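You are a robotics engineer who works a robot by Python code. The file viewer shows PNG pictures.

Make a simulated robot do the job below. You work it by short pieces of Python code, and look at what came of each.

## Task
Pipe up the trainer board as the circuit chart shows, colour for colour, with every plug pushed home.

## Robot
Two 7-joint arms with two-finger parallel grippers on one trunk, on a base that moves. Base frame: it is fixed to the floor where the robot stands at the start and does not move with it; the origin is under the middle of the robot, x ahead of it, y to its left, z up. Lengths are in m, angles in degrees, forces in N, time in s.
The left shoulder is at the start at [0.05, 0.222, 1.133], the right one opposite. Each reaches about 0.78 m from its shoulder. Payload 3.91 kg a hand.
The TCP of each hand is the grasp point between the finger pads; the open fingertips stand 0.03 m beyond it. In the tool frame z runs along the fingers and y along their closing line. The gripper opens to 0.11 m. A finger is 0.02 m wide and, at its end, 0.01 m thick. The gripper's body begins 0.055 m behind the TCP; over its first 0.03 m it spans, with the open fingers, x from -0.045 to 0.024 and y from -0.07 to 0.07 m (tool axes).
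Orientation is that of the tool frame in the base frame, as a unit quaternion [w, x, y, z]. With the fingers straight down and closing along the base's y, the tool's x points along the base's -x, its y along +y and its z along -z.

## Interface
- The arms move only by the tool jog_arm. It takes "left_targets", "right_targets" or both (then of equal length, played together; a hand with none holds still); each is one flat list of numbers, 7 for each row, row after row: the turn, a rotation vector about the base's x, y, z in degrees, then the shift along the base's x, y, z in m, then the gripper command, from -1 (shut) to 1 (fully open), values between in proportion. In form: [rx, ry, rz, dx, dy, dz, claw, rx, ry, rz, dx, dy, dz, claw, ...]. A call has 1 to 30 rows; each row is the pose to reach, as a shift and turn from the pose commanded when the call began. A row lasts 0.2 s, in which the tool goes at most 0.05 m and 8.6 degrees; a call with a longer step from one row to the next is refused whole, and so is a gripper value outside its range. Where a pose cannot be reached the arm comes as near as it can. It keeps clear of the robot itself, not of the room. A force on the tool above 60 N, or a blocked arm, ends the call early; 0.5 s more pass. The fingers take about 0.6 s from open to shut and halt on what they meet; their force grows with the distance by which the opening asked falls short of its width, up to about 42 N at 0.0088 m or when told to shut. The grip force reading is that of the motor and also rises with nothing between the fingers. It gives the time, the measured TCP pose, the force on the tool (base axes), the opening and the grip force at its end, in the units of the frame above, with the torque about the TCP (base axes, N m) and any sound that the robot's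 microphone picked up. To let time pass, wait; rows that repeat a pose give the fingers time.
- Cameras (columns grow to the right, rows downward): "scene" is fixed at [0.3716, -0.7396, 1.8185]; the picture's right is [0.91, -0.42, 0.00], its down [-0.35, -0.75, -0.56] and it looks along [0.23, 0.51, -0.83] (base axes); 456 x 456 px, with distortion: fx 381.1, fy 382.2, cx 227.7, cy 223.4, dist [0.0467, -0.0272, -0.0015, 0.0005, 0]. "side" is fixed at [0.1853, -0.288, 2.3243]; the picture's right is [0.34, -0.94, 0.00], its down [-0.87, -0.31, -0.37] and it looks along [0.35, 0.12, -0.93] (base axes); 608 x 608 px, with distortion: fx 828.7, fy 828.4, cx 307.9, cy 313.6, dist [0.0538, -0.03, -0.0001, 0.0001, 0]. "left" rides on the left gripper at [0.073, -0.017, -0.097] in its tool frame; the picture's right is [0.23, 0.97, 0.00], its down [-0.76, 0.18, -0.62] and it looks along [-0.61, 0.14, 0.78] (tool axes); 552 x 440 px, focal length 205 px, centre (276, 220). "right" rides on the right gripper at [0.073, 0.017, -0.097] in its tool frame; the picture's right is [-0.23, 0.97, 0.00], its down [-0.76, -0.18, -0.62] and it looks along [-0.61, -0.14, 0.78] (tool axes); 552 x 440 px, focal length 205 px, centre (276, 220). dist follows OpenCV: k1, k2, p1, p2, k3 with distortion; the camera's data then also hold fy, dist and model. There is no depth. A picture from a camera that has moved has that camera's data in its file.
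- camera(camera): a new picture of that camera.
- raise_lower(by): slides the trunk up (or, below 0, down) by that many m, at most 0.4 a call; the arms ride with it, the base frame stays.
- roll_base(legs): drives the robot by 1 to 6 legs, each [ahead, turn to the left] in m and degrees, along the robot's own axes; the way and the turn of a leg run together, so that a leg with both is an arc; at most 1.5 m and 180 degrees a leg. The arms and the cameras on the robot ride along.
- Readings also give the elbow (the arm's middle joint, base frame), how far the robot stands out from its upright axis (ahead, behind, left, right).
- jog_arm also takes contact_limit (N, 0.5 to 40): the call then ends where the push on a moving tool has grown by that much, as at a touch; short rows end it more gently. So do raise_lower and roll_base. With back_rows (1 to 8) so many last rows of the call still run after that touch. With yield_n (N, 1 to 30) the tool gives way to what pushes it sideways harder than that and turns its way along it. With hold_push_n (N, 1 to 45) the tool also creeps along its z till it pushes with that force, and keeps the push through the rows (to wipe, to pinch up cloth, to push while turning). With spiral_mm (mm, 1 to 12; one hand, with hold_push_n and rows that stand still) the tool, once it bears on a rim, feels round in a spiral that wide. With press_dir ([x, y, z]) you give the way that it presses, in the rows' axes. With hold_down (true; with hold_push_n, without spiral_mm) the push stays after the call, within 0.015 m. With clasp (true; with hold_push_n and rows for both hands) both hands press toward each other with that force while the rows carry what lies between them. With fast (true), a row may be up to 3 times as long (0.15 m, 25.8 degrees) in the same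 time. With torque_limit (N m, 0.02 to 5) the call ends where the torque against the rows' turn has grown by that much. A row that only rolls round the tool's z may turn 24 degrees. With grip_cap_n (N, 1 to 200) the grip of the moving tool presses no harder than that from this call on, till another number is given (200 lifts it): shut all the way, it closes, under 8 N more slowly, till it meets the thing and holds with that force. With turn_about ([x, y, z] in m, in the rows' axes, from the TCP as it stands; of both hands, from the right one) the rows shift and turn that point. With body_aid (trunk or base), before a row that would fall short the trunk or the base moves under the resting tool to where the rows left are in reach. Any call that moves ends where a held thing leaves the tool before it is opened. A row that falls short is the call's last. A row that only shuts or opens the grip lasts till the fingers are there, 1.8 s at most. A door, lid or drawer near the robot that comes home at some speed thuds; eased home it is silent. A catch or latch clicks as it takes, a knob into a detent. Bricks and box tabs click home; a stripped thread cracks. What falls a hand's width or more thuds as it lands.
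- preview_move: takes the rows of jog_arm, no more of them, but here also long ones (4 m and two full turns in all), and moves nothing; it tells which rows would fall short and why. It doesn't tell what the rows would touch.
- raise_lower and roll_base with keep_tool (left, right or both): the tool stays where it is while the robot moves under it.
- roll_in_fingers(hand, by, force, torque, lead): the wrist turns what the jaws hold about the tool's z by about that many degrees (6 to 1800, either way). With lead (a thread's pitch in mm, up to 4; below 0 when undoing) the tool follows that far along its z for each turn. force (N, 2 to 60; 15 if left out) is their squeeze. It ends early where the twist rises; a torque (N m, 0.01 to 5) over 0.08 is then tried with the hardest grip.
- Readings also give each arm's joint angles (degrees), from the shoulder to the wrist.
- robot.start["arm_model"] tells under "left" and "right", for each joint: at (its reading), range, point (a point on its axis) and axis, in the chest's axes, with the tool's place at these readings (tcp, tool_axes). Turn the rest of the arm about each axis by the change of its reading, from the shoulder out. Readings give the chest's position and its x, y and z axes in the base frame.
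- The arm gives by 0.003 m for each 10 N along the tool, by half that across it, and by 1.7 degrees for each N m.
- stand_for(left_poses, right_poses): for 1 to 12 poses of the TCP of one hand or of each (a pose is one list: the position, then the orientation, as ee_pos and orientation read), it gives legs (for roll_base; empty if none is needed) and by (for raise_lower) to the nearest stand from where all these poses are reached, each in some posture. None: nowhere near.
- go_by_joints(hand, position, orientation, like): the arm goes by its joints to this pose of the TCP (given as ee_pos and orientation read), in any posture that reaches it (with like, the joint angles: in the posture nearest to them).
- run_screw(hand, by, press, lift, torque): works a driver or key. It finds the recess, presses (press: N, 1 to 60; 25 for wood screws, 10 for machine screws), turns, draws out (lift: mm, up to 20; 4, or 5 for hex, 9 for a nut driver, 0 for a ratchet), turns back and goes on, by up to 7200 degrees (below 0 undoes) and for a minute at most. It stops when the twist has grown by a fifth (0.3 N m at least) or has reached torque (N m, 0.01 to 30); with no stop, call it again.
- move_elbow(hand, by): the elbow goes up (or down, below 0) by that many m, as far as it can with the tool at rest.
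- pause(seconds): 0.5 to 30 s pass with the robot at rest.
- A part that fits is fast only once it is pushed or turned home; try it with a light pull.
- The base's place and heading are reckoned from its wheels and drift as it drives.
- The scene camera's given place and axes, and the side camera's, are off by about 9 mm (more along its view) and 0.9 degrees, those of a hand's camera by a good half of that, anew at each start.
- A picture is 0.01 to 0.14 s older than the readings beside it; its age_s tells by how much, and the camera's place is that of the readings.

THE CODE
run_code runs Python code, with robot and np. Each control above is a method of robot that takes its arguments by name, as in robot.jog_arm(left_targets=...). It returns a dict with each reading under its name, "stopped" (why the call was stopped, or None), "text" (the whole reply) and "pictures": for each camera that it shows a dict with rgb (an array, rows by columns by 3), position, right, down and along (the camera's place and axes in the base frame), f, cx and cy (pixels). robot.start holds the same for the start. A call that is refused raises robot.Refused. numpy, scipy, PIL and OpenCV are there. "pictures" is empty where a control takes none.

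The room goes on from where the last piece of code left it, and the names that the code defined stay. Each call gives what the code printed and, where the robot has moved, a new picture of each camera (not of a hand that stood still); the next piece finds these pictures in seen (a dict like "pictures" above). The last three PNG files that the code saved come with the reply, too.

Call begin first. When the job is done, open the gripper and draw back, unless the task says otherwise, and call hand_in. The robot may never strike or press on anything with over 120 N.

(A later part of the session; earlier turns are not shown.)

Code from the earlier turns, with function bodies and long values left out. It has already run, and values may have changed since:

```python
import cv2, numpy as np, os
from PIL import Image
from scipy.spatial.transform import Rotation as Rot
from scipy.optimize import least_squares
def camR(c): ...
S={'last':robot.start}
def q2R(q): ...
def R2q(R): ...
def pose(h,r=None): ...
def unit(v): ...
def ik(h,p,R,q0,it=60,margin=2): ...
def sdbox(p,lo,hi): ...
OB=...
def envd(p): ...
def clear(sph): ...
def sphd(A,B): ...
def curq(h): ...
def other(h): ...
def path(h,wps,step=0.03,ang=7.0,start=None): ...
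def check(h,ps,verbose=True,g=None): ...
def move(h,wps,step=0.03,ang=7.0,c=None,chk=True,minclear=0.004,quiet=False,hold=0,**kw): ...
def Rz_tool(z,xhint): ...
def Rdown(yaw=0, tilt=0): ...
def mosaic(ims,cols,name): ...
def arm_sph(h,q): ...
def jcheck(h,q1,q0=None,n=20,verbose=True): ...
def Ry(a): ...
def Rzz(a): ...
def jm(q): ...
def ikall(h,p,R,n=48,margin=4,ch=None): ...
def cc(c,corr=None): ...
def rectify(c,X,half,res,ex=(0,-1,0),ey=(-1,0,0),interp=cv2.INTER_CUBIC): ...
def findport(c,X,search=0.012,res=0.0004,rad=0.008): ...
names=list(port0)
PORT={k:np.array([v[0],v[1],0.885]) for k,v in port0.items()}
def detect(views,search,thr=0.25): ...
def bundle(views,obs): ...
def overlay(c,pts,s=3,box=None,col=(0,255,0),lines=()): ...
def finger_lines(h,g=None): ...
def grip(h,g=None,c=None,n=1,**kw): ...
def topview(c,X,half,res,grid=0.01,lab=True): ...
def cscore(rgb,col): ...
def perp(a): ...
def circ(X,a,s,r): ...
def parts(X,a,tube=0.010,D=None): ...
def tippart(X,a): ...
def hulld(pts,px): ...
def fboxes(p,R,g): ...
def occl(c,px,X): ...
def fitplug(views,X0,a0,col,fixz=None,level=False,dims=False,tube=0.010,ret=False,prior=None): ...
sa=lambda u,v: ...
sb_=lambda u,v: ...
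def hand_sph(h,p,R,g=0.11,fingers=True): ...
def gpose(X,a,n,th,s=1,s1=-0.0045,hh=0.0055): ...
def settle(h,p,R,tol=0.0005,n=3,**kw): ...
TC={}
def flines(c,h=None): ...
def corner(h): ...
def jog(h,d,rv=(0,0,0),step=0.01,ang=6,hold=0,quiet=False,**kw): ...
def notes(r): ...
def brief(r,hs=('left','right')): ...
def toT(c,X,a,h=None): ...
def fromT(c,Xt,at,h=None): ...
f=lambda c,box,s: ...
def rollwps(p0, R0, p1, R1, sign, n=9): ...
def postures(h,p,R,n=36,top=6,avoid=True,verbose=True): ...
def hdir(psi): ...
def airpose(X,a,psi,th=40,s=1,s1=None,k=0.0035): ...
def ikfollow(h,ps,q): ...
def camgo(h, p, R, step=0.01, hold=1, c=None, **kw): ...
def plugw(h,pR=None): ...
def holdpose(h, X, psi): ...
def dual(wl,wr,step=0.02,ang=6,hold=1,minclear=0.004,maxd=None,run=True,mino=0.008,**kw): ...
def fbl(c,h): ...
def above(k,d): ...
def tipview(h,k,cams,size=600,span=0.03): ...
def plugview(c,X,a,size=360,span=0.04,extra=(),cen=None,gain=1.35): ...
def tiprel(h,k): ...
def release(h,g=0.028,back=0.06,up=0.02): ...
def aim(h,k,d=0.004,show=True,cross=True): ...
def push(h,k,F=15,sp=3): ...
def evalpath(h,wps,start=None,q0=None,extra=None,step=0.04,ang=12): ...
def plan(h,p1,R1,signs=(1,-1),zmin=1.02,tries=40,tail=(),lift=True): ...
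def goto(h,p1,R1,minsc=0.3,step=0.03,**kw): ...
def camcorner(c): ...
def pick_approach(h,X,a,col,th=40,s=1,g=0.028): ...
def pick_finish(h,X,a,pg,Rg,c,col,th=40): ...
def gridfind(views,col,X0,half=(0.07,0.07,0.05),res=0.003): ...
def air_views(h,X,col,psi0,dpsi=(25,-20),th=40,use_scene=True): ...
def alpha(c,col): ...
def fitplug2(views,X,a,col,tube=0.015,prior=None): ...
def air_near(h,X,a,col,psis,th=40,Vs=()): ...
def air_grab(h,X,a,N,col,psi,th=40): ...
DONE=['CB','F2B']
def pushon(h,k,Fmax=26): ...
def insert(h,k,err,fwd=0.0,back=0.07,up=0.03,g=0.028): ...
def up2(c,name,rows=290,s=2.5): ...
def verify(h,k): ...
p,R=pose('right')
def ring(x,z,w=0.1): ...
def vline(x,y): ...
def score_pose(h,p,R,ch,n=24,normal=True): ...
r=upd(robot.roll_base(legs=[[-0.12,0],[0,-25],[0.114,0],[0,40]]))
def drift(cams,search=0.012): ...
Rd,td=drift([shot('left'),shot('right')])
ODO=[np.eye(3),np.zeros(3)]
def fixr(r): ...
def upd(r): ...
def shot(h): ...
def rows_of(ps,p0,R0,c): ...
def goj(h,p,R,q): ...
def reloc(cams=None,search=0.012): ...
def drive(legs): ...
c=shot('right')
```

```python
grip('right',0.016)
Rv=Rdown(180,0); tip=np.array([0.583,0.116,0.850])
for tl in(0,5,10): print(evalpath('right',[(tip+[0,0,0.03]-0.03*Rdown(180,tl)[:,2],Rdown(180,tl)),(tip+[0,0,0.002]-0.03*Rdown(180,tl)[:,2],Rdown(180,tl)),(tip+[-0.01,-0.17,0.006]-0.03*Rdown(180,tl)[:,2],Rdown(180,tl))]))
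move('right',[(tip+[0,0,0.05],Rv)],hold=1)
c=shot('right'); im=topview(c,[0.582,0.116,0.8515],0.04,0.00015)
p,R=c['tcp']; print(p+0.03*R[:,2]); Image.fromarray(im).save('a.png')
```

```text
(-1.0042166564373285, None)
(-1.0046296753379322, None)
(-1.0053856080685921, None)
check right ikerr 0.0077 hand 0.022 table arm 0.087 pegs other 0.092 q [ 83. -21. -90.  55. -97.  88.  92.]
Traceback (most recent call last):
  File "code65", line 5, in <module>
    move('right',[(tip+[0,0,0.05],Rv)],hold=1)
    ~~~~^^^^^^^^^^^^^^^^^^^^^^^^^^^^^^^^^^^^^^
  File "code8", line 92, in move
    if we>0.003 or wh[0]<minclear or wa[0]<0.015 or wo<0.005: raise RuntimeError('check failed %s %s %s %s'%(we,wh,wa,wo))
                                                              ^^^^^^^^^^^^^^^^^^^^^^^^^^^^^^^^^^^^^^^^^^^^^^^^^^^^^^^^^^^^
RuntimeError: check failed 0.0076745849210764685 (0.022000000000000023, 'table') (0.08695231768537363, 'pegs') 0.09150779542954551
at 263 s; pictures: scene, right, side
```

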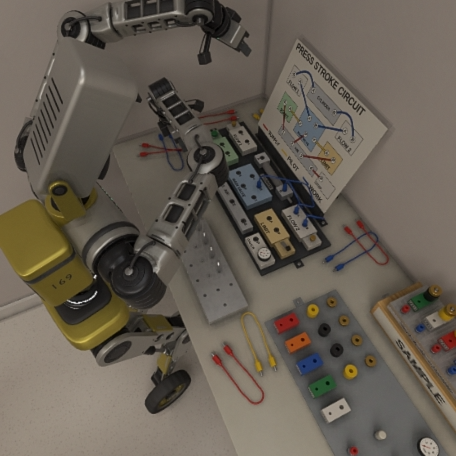

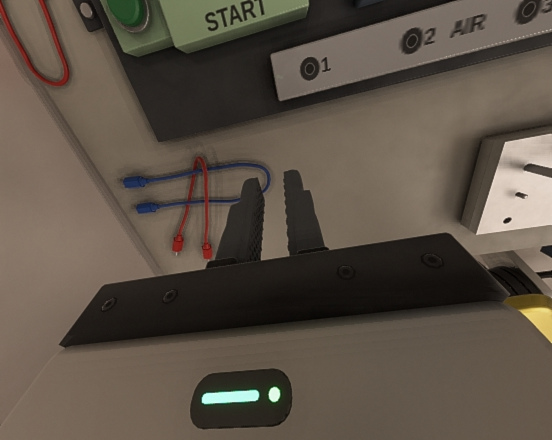

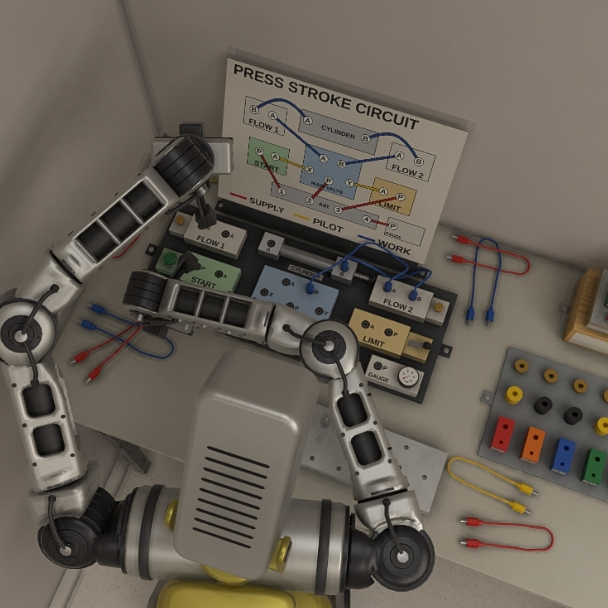

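```python
drive([[0,10]])
print(evalpath('right',[(tip+[0,0,0.06],Rv),(tip+[0,0,0.032],Rv),(tip+[-0.01,-0.17,0.036],Rv)]))
move('right',[(tip+[0,0,0.12],Rv)],hold=1); reloc([shot('right')])
move('right',[(tip+[0,0,0.05],Rv)],hold=1)
c=shot('right'); im=topview(c,[0.582,0.116,0.8515],0.04,0.00015)
p,R=c['tcp']; print(p+0.03*R[:,2]); Image.fromarray(im).save('a.png')
```

```text
[0.2333, -0.1673, 24.9] [0.63, 0.293, 0.364, 0.293] [ 0.2379 -0.1713  1.135 ]
(np.float64(0.16866253290326477), {'q': array([  89,   23, -100,  112,  -95,   80,  115]), 'hand': 0.004, 'arm': 0.107, 'other': 0.086, 'body': 0.154, 'jm': 7})
check right ikerr 0.0000 hand 0.083 board arm 0.138 lwall other 0.061 q [ 94.  -8. -91.  67. -86.  90. 100.]
right [0.5832 0.1169 0.9714] F [0.2, 1.0, -0.2] gap 0.0164 gf 0.1 q [ 94  -8 -91  67 -86  90 100] elb [ 0.61 -0.17  1.16]
code63:11: RuntimeWarning: Mean of empty slice.
  A=np.array(A);B=np.array(B); cen=A.mean(0)
numpy/_core/_methods.py:144: RuntimeWarning: invalid value encountered in scalar divide
  ret = ret.dtype.type(ret / rcount)
Traceback (most recent call last):
  File "code66", line 4, in <module>
    move('right',[(tip+[0,0,0.12],Rv)],hold=1); reloc([shot('right')])
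                                                ~~~~~^^^^^^^^^^^^^^^^^
  File "code64", line 30, in reloc
    Rd,td=drift(cams or [shot('left'),shot('right')],search); ODO[1]=Rd@ODO[1]+td; ODO[0]=Rd@ODO[0]; upd(robot.pause(seconds=0.5))
          ~~~~~^^^^^^^^^^^^^^^^^^^^^^^^^^^^^^^^^^^^^^^^^^^^^
  File "code63", line 13, in drift
    s=least_squares(fn,np.zeros(3),loss='cauchy',f_scale=0.8,x_scale=[0.001,0.001,0.1])
  File "code63", line 12, in <lambda>
    fn=lambda x:np.r_[((A-cen)@Rzz(x[2])[:2,:2].T+cen+x[:2]-B).ravel()*1000,x[2]*0.5]
                       ~~~~~~~^~~~~~~~~~~~~~~~~~~
ValueError: matmul: Input operand 1 has a mismatch in its core dimension 0, with gufunc signature (n?,k),(k,m?)->(n?,m?) (size 2 is different from 0)
at 265 s; pictures: scene, right, left, side
```

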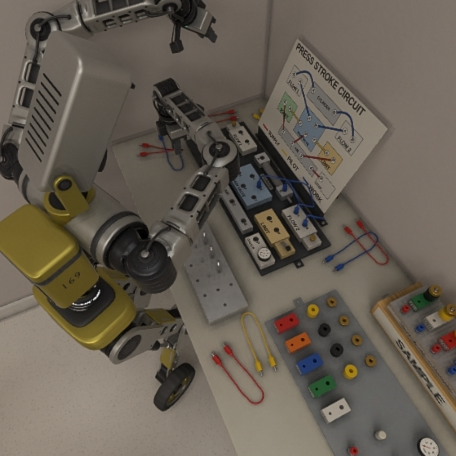

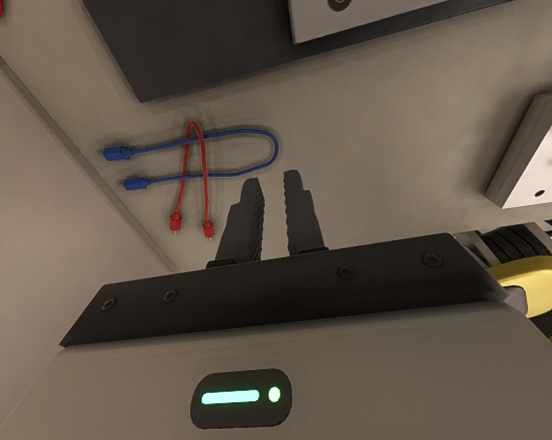

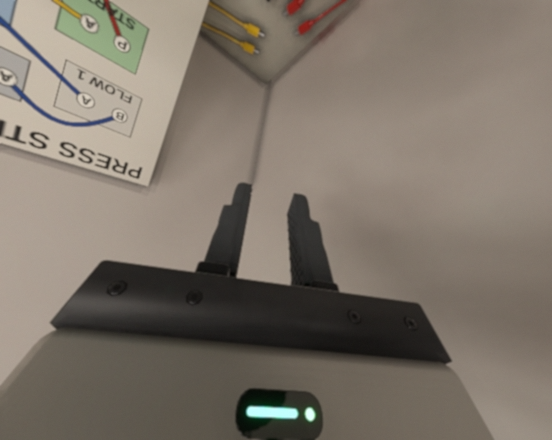

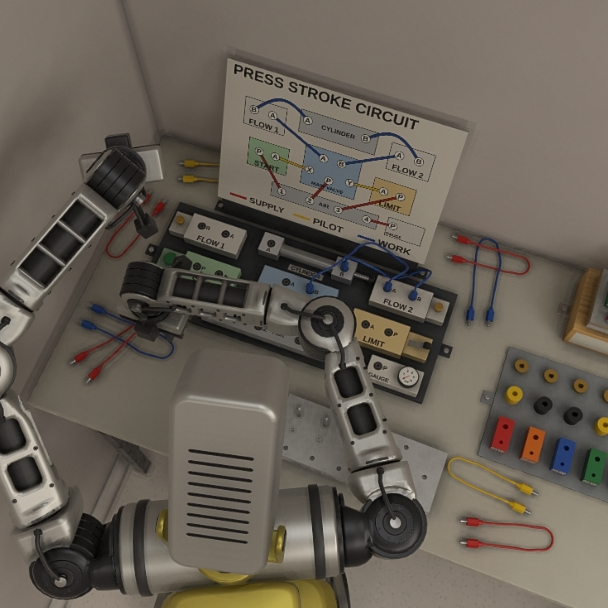

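```python
move('right',[(tip+[0,0,0.055],Rv)],hold=1)
c=shot('right'); im=topview(c,[0.582,0.116,0.8515],0.04,0.00015)
p,R=c['tcp']; print(p+0.03*R[:,2]); Image.fromarray(im).save('a.png')
```

```text
check right ikerr 0.0000 hand 0.027 table arm 0.119 pegs other 0.078 q [ 88.  -9. -96.  66. -90.  84. 100.]
right [0.5823 0.1163 0.9043] F [-0.7, 0.7, 0.5] gap 0.0164 gf 0.0 q [ 88  -9 -96  66 -90  84 100] elb [ 0.61 -0.17  1.12]
[0.5848 0.1157 0.8748]
at 266 s; pictures: scene, right, side, a.png
```

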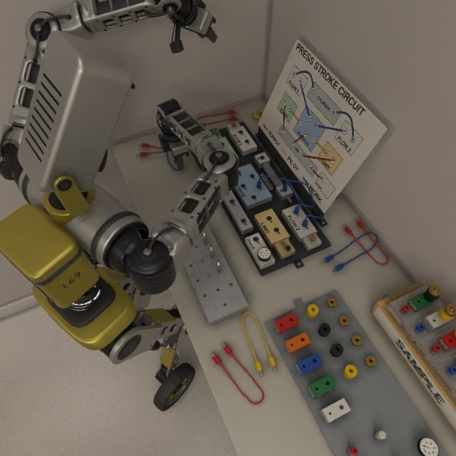

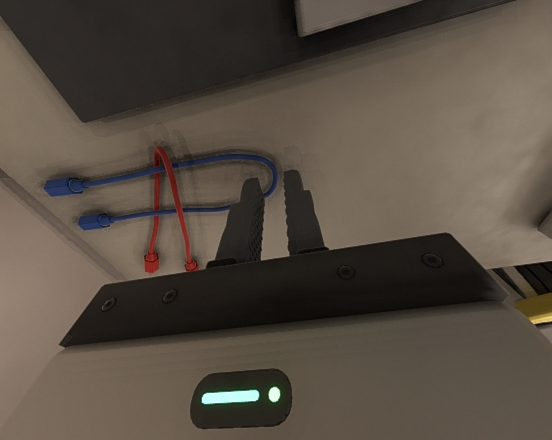

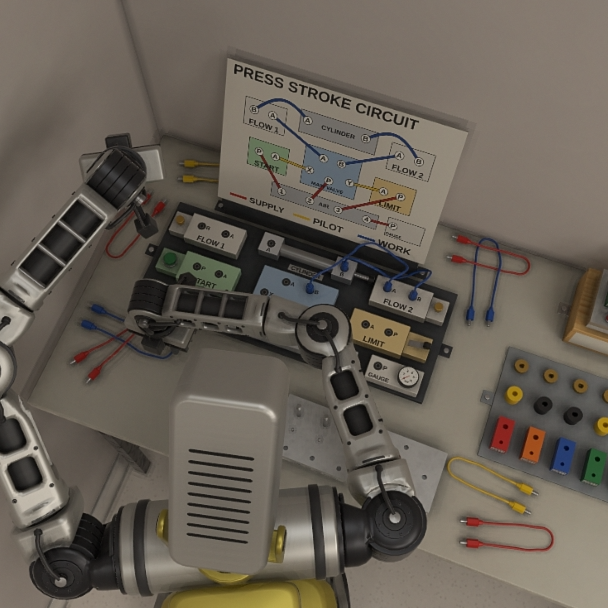

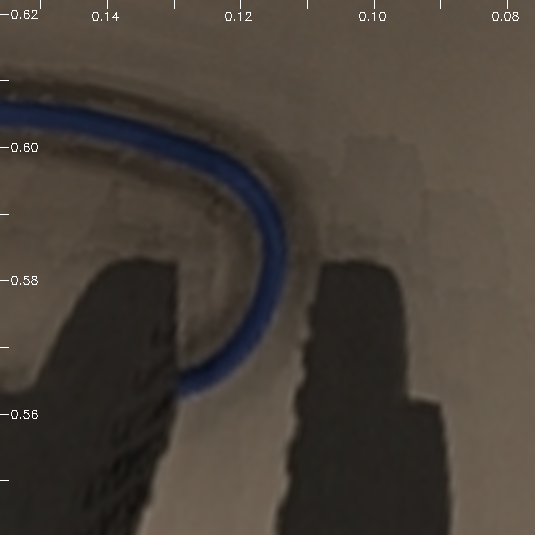

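```python
jog('right',[-0.0015,0.0012,-0.019],step=0.008,quiet=True)
r=jog('right',[0,0,-0.010],step=0.001,contact_limit=3,quiet=True); print(corner('right'))
r=grip('right',c=-1,grip_cap_n=15); brief(r,['right']); notes(r)
jog('right',[0,0,0.003],quiet=True)
jog('right',[-0.003,-0.04,0],step=0.008,contact_limit=6)
c=shot('right'); Image.fromarray(topview(c,[0.56,0.19,0.851],0.13,0.0003)).save('a.png')
```

```text
NOTE ["stopped in row 8 (right hand): the force on the tool changed by as much as was asked; the commanded pose now lies on the row's line, as far along as the tool got"]
[0.5919 0.1175 0.8496]
right [0.5821 0.1172 0.8797] F [0.4, 0.2, -0.3] gap 0.0033 gf 16.4 q [ 86  -9 -98  65 -91  82 100] elb [ 0.6  -0.17  1.11]
right [0.578  0.0776 0.8821] F [0.9, 0.6, -0.4] gap 0.0033 gf 16.2 q [ 87  -1 -98  79 -92  82 106] elb [ 0.63 -0.2   1.12]
at 273 s; pictures: scene, right, side, a.png
```

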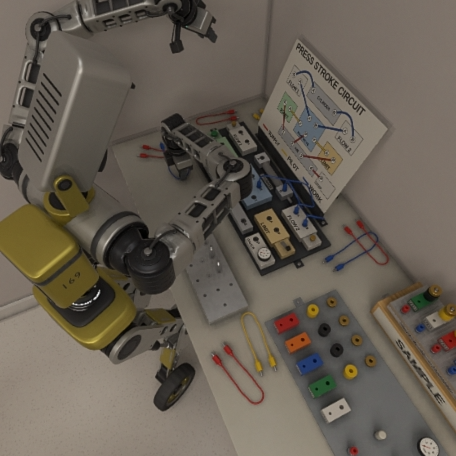

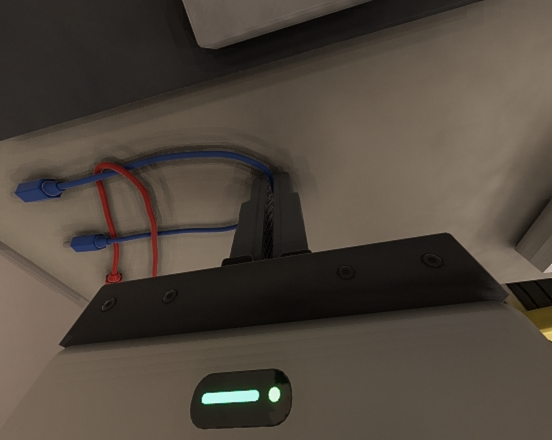

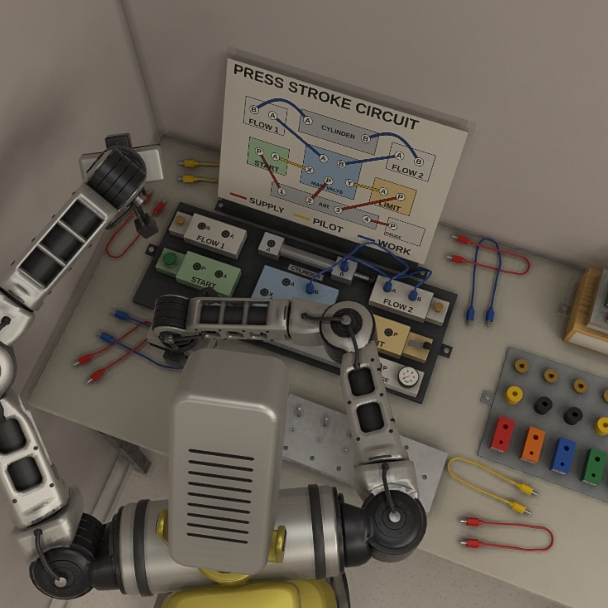

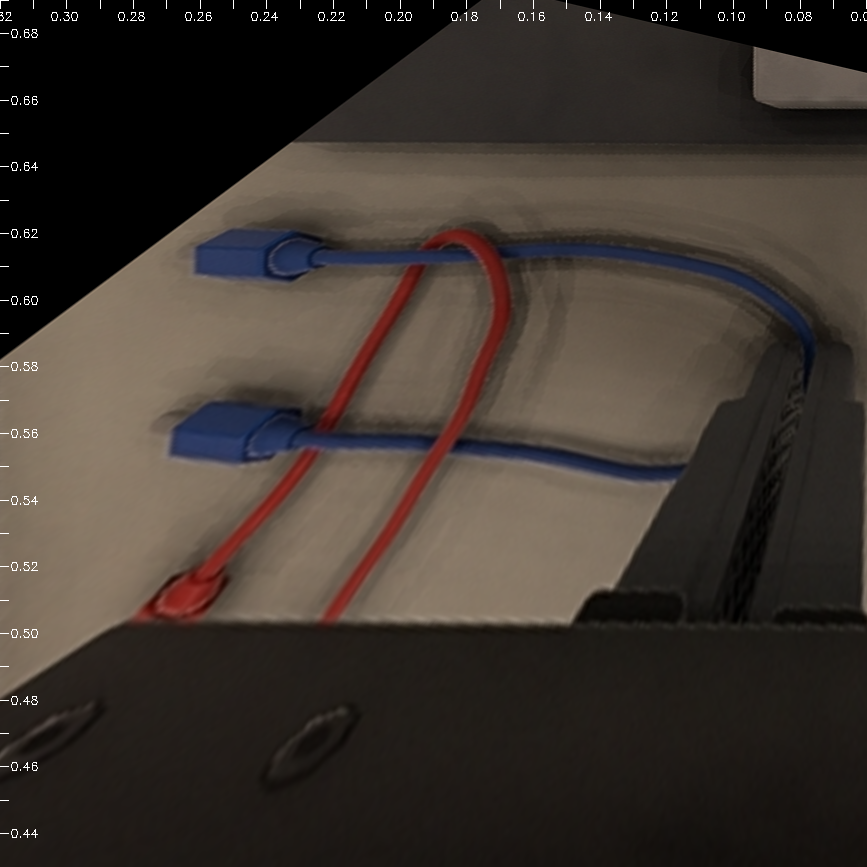

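```python
jog('right',[-0.02,-0.06,0.002],step=0.008,contact_limit=6)
c=shot('right'); Image.fromarray(topview(c,[0.56,0.16,0.851],0.13,0.0003)).save('a.png')
```

```text
right [0.5591 0.0166 0.8842] F [-0.7, -0.2, -0.3] gap 0.0033 gf 16.5 q [ 88   9 -99  98 -94  81 115] elb [ 0.66 -0.25  1.12]
at 276 s; pictures: scene, right, side, a.png
```

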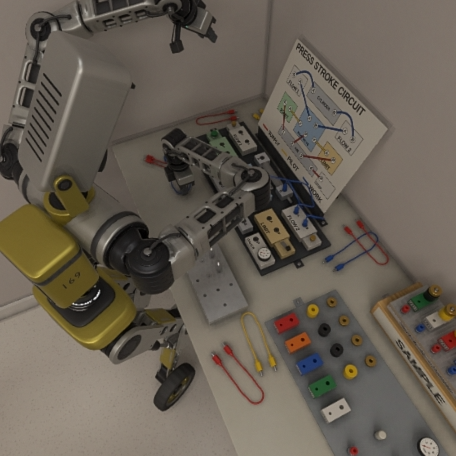

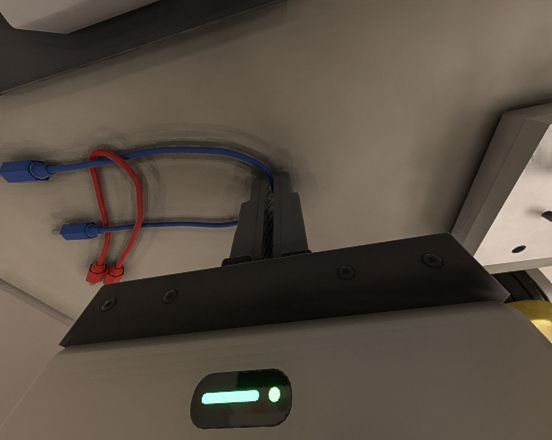

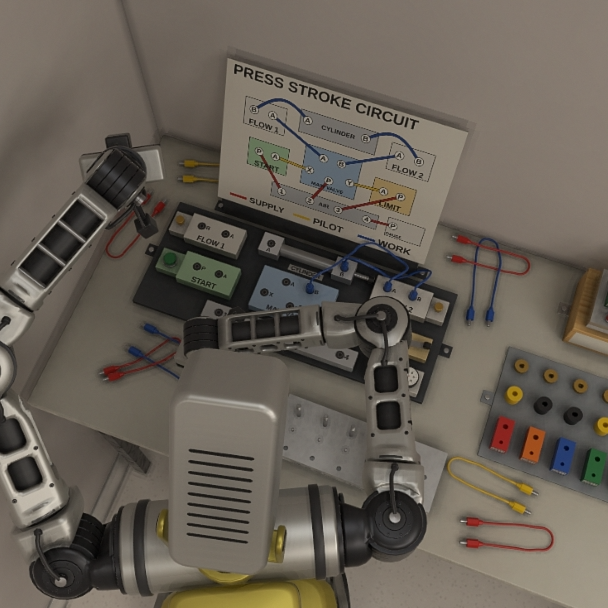

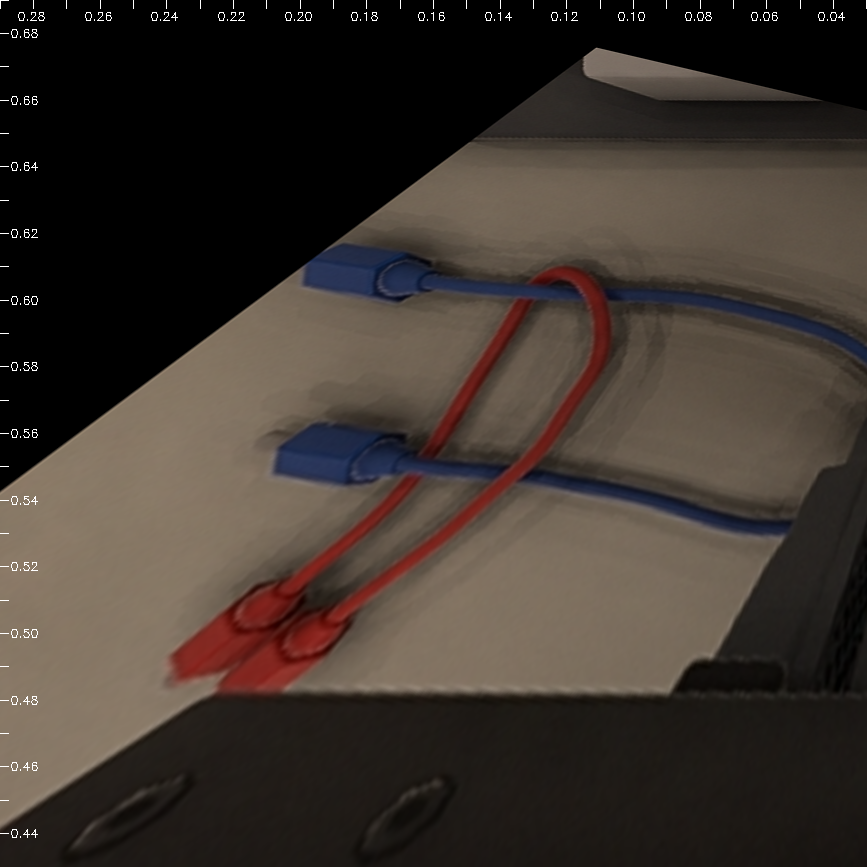

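```python
jog('right',[-0.005,0.02,0.09],step=0.008,contact_limit=6)
c1=shot('right')
jog('right',[-0.01,0.02,0.08],step=0.008,contact_limit=6)
c2=shot('right'); mosaic([f(c,(0,60,330,300),2.5) for c in(c1,c2)],2,'a.png')
```

```text
right [0.5539 0.0369 0.975 ] F [-0.1, 0.0, 0.7] gap 0.0033 gf 16.4 q [ 96   6 -91  94 -84  90 114] elb [ 0.65 -0.24  1.17]
right [0.5427 0.0562 1.0538] F [-0.8, -0.1, -0.9] gap 0.0033 gf 16.0 q [103   1 -84  86 -77  97 112] elb [ 0.63 -0.22  1.2 ]
at 284 s; pictures: scene, right, side, a.png
```

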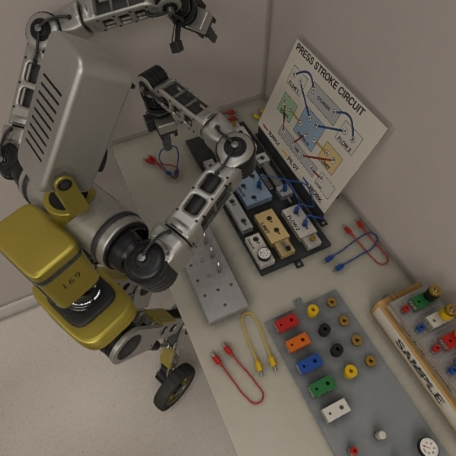

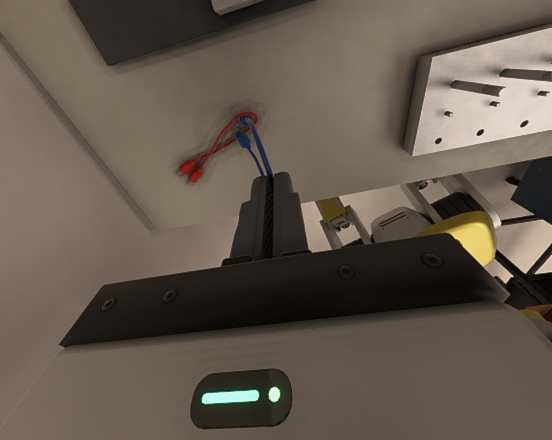

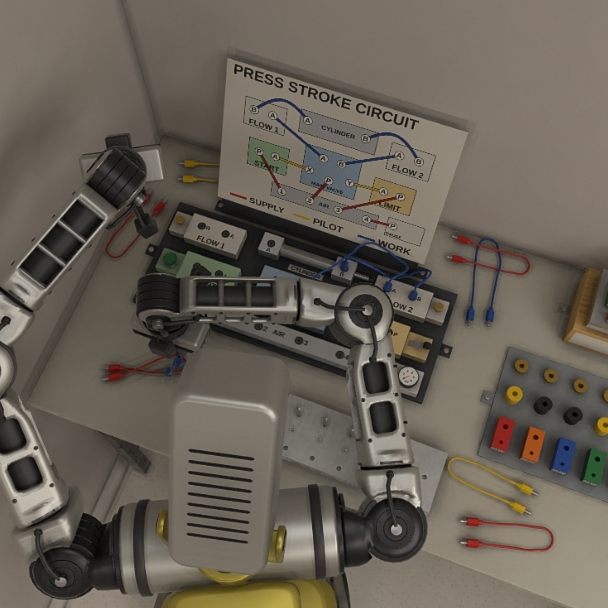

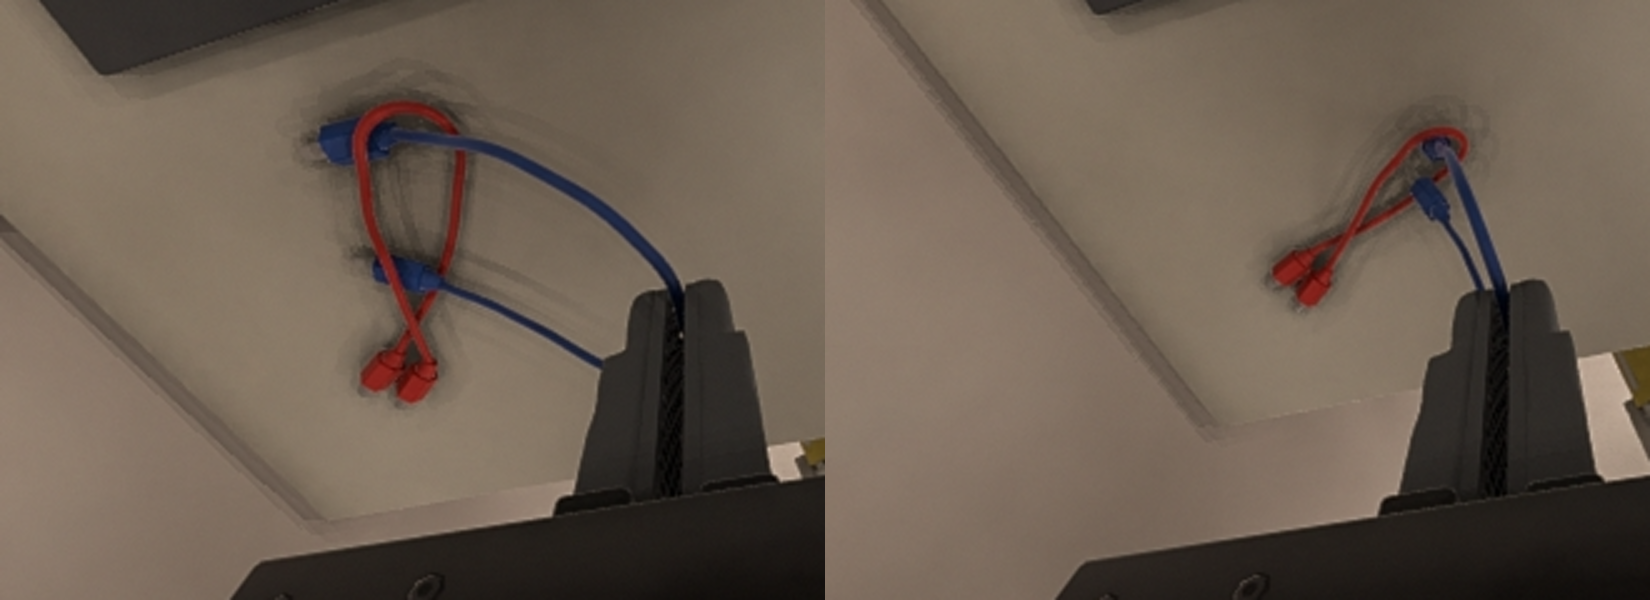

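```python
jog('right',[0.01,0.02,0.05],step=0.008,contact_limit=6,hold=3)
c2=shot('right'); s_=shot('scene'); mosaic([f(c2,(140,60,340,260),4),f(s_,(120,100,220,200),8)],2,'a.png')
```

```text
right [0.5547 0.0774 1.1042] F [0.4, -1.4, -0.5] gap 0.0033 gf 16.9 q [108  -4 -81  74 -74 102 107] elb [ 0.61 -0.2   1.23]
at 288 s; pictures: scene, right, side, a.png
```

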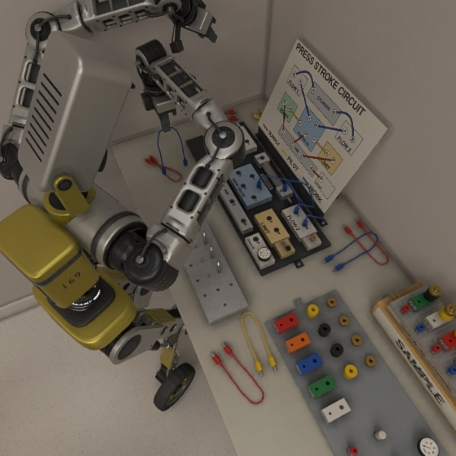

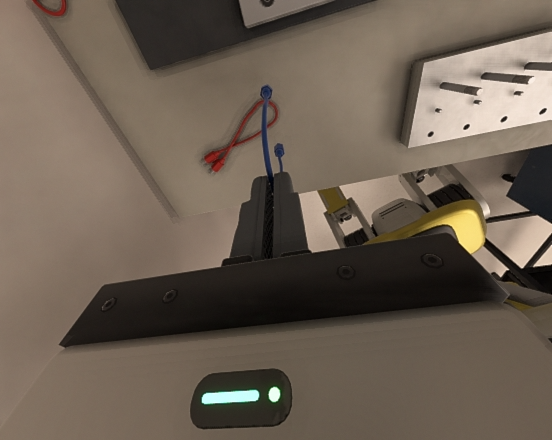

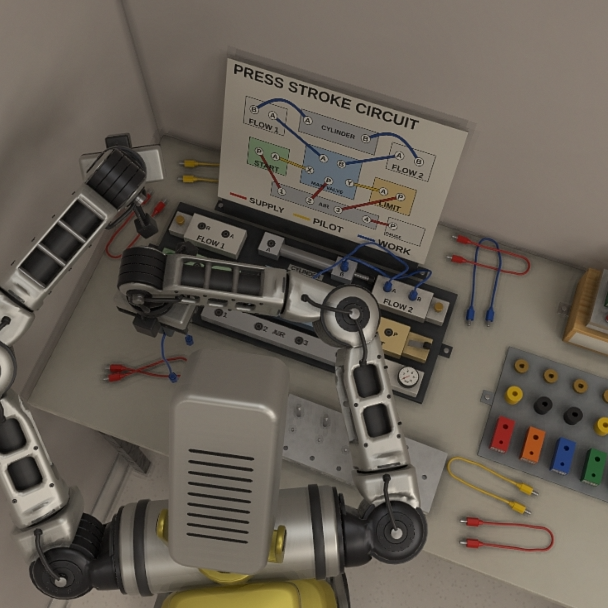

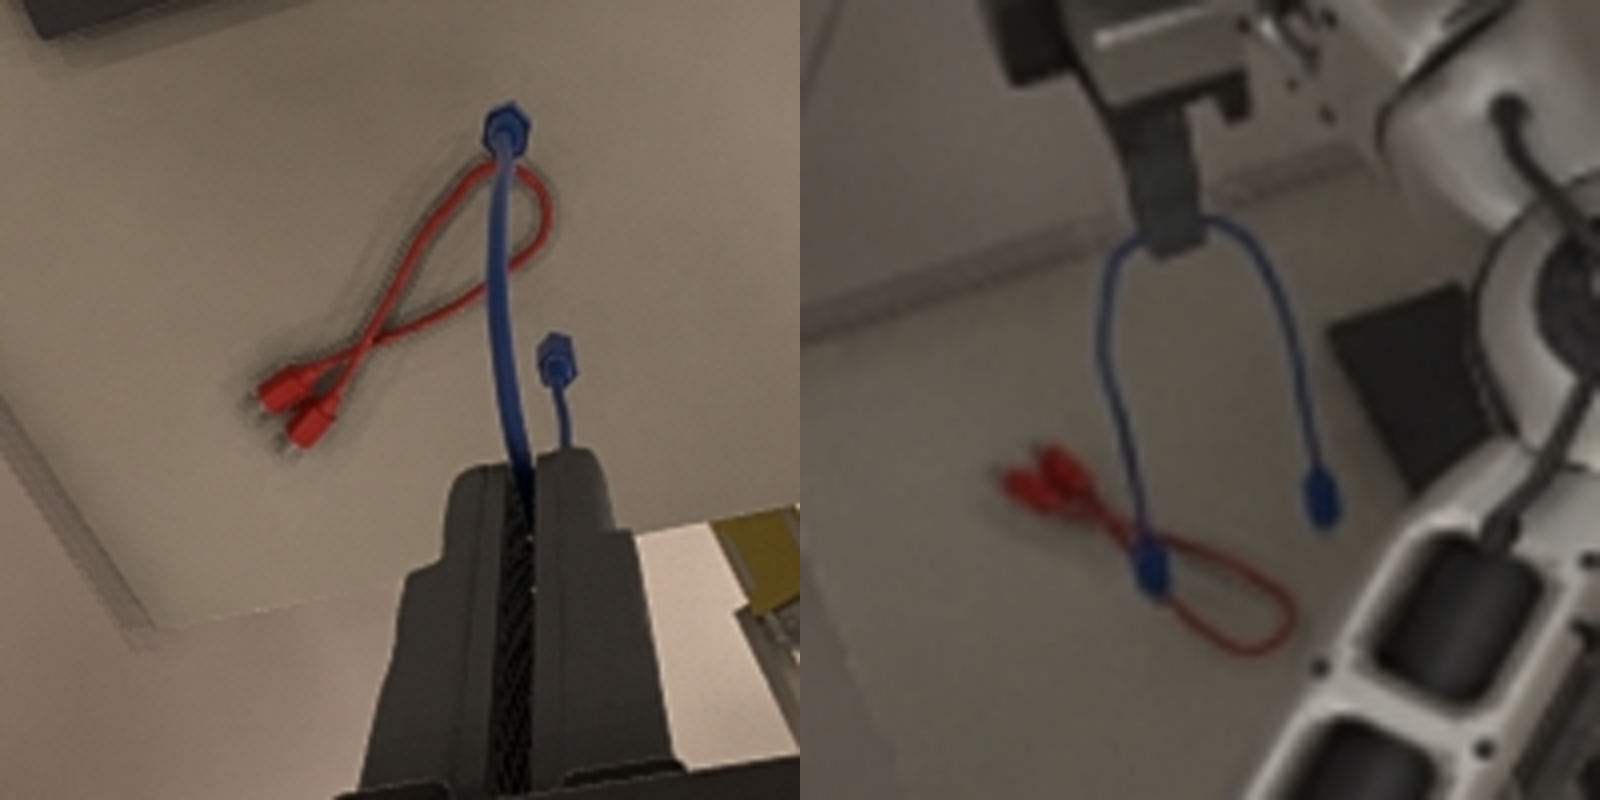

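```python
drive([[0,-10],[-0.07,0]])
Rv=Rdown(140,0); d=unit([0.64,0.77,0]); e=np.array([0.475,-0.085,0.0])
tipw=lambda s,z:(e+d*s+[0,0,z+0.03],Rv)
wps=[tipw(0.135,1.08),tipw(0.135,1.025),tipw(0.095,1.0),tipw(0.05,0.95),tipw(0.015,0.90),tipw(0,0.862)]
print(evalpath('right',wps))
move('right',wps[:1],hold=2); c=shot('right'); 
move('right',wps[1:],step=0.012,contact_limit=8)
c=shot('right'); Image.fromarray(topview(c,[0.53,0.0,0.853],0.13,0.0003)).save('a.png')
```

```text
[0.1712, -0.1861, 15.0] [0.63, 0.293, 0.364, 0.293] [ 0.1686 -0.1897  1.1343]
(np.float64(-0.727646254772142), {'q': array([  91,   12, -101,  110,  -93,   79,  154]), 'hand': 0.014, 'arm': 0.109, 'other': -0.024, 'body': 0.112, 'jm': 13})
check right ikerr 0.0000 hand 0.195 pegs arm 0.212 pegs other -0.021 q [110.  -8. -84.  61. -74. 102. 126.]
Traceback (most recent call last):
  File "code72", line 7, in <module>
    move('right',wps[:1],hold=2); c=shot('right');
    ~~~~^^^^^^^^^^^^^^^^^^^^^^^^
  File "code8", line 92, in move
    if we>0.003 or wh[0]<minclear or wa[0]<0.015 or wo<0.005: raise RuntimeError('check failed %s %s %s %s'%(we,wh,wa,wo))
                                                              ^^^^^^^^^^^^^^^^^^^^^^^^^^^^^^^^^^^^^^^^^^^^^^^^^^^^^^^^^^^^
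RuntimeError: check failed 4.79913165415582e-06 (0.19468053734951232, 'pegs') (0.21234865747296433, 'pegs') -0.02077091609721365
at 290 s; pictures: scene, right, left, side
```

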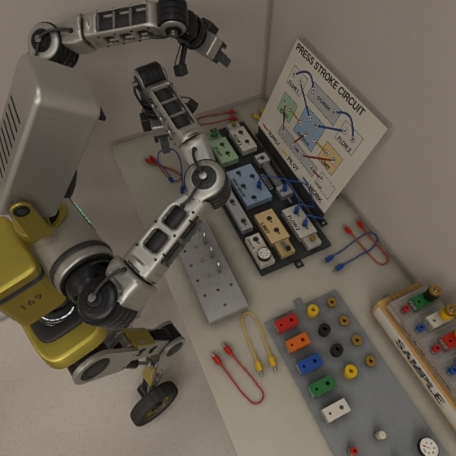

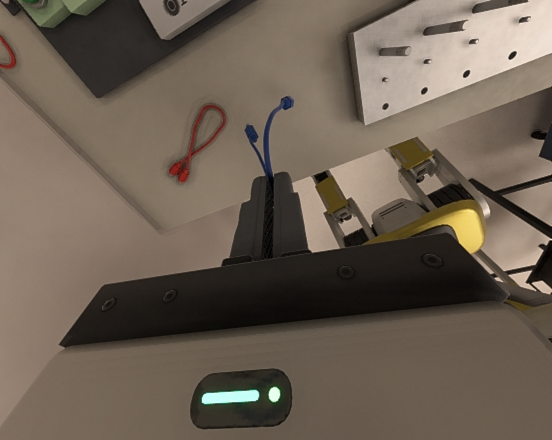

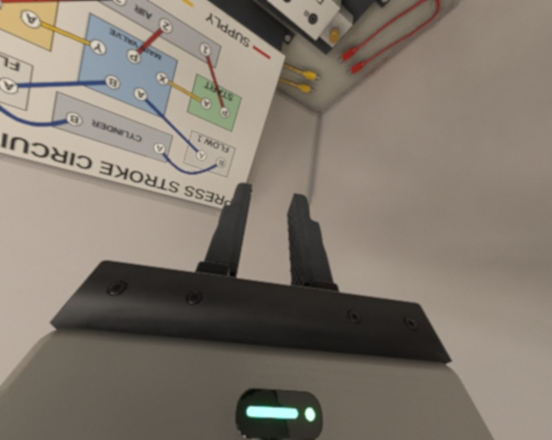

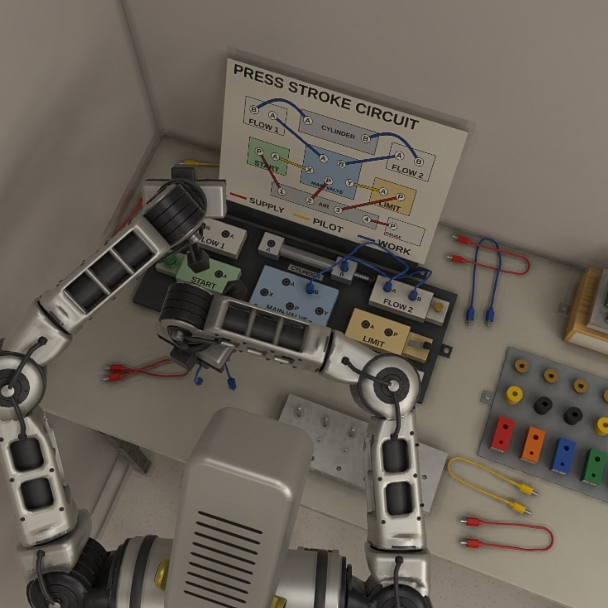

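```python
goto('left',[0.69,0.18,1.31],Rdown(15,45),minsc=0.2)
wps=[tipw(0.125,1.06),tipw(0.135,1.025),tipw(0.095,1.0),tipw(0.05,0.95),tipw(0.015,0.90),tipw(0,0.862)]
print(evalpath('right',wps))
move('right',wps[:1],hold=2)
move('right',wps[1:],step=0.012,contact_limit=8)
c=shot('right'); Image.fromarray(topview(c,[0.53,0.0,0.853],0.13,0.0003)).save('a.png')
```

```text
plan left 0.91 {'q': array([ 135,   30, -106,   63,  -82,   75, -148]), 'hand': 0.082, 'arm': 0.036, 'other': 0.034, 'body': 0.205, 'jm': 24, 'sg': 1}
left [0.6905 0.1788 1.3104] F [0.3, 0.1, -0.6] gap 0.0285 gf 0.1 q [ 134   30 -104   63  -84   76 -148] elb [0.31 0.22 1.32]
(np.float64(0.6603829161832339), {'q': array([  91,   12, -101,  110,  -93,   80,  154]), 'hand': 0.014, 'arm': 0.109, 'other': 0.06, 'body': 0.112, 'jm': 14})
check right ikerr 0.0002 hand 0.188 pegs arm 0.209 pegs other 0.060 q [108.  -5. -85.  67. -75. 100. 130.]
right [0.5542 0.011  1.088 ] F [-0.5, 0.1, -0.1] gap 0.0032 gf 15.9 q [108  -5 -85  67 -75 100 130] elb [ 0.53 -0.27  1.22]
check right ikerr 0.0002 hand 0.014 table arm 0.109 pegs other 0.063 q [  91.   12. -101.  110.  -93.   79.  154.]
right [ 0.4741 -0.0853  0.8925] F [0.3, 0.4, 0.2] gap 0.0033 gf 16.4 q [  91   12 -101  110  -93   80  154] elb [ 0.57 -0.35  1.14]
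at 308 s; pictures: scene, right, left, side, a.png
```

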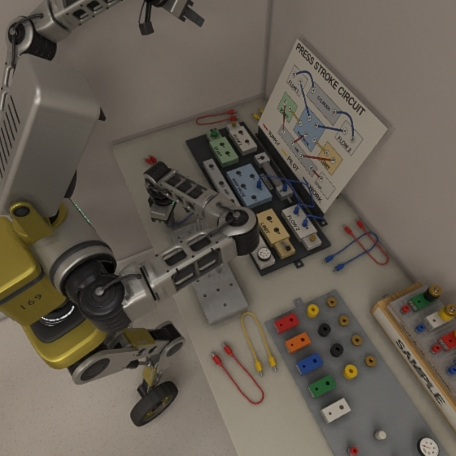

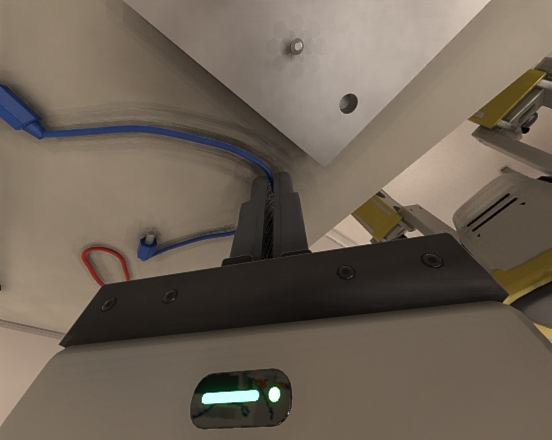

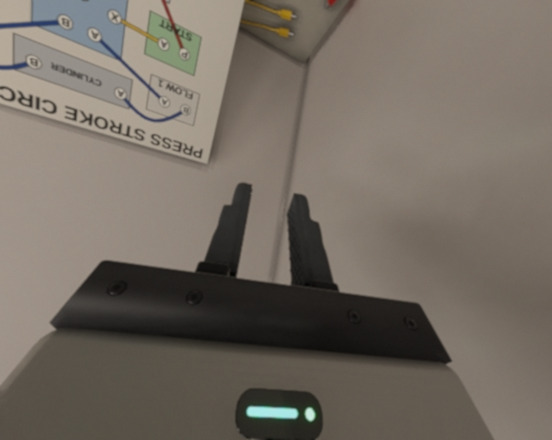

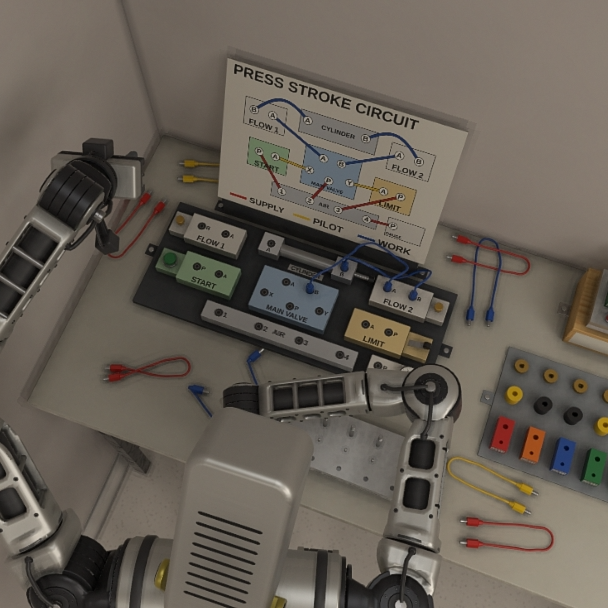

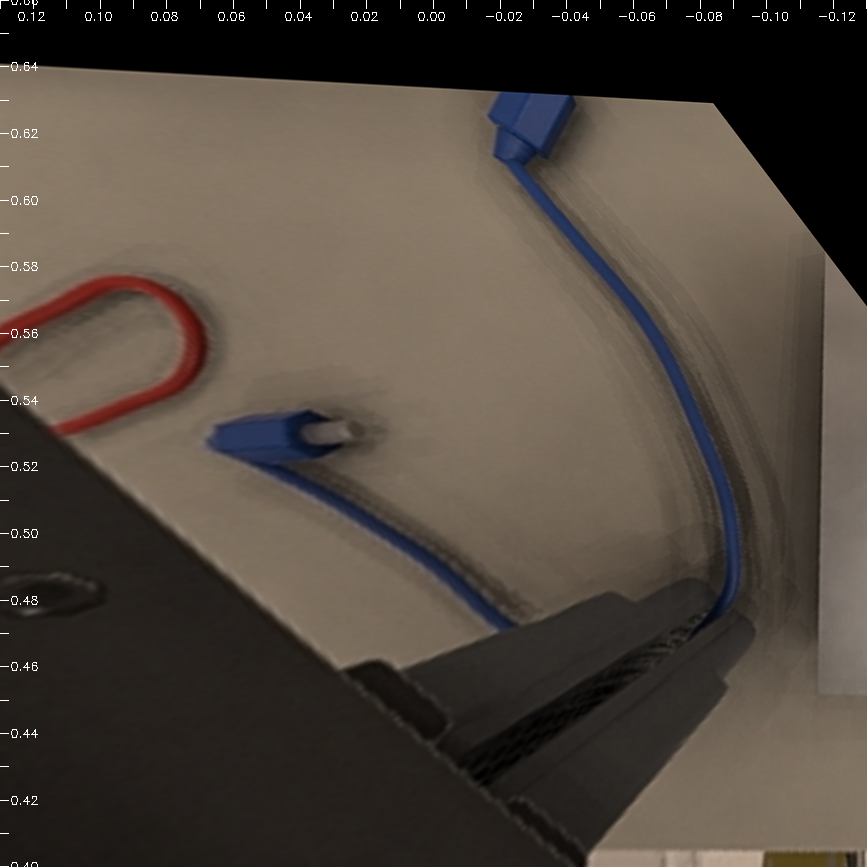

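```python
OB['table']=([0.40,-1.2,0.80],[1.05,0.35,0.848]); OB['plate']=([0.452,-0.422,0.8],[0.572,-0.115,0.879])
move('right',[([0.432,-0.098,0.886],Rv)],step=0.008,contact_limit=6,minclear=0.002)
c=shot('right'); Image.fromarray(topview(c,[0.52,0.0,0.853],0.13,0.0003)).save('a.png')
```

```text
check right ikerr 0.0001 hand 0.007 table arm 0.110 pegs other 0.203 q [  90.   10. -102.  118.  -95.   79.  163.]
right [ 0.4325 -0.0988  0.8844] F [0.9, -0.2, 0.1] gap 0.0033 gf 16.2 q [  90   10 -102  118  -96   79  163] elb [ 0.57 -0.35  1.13]
at 311 s; pictures: scene, right, side, a.png
```

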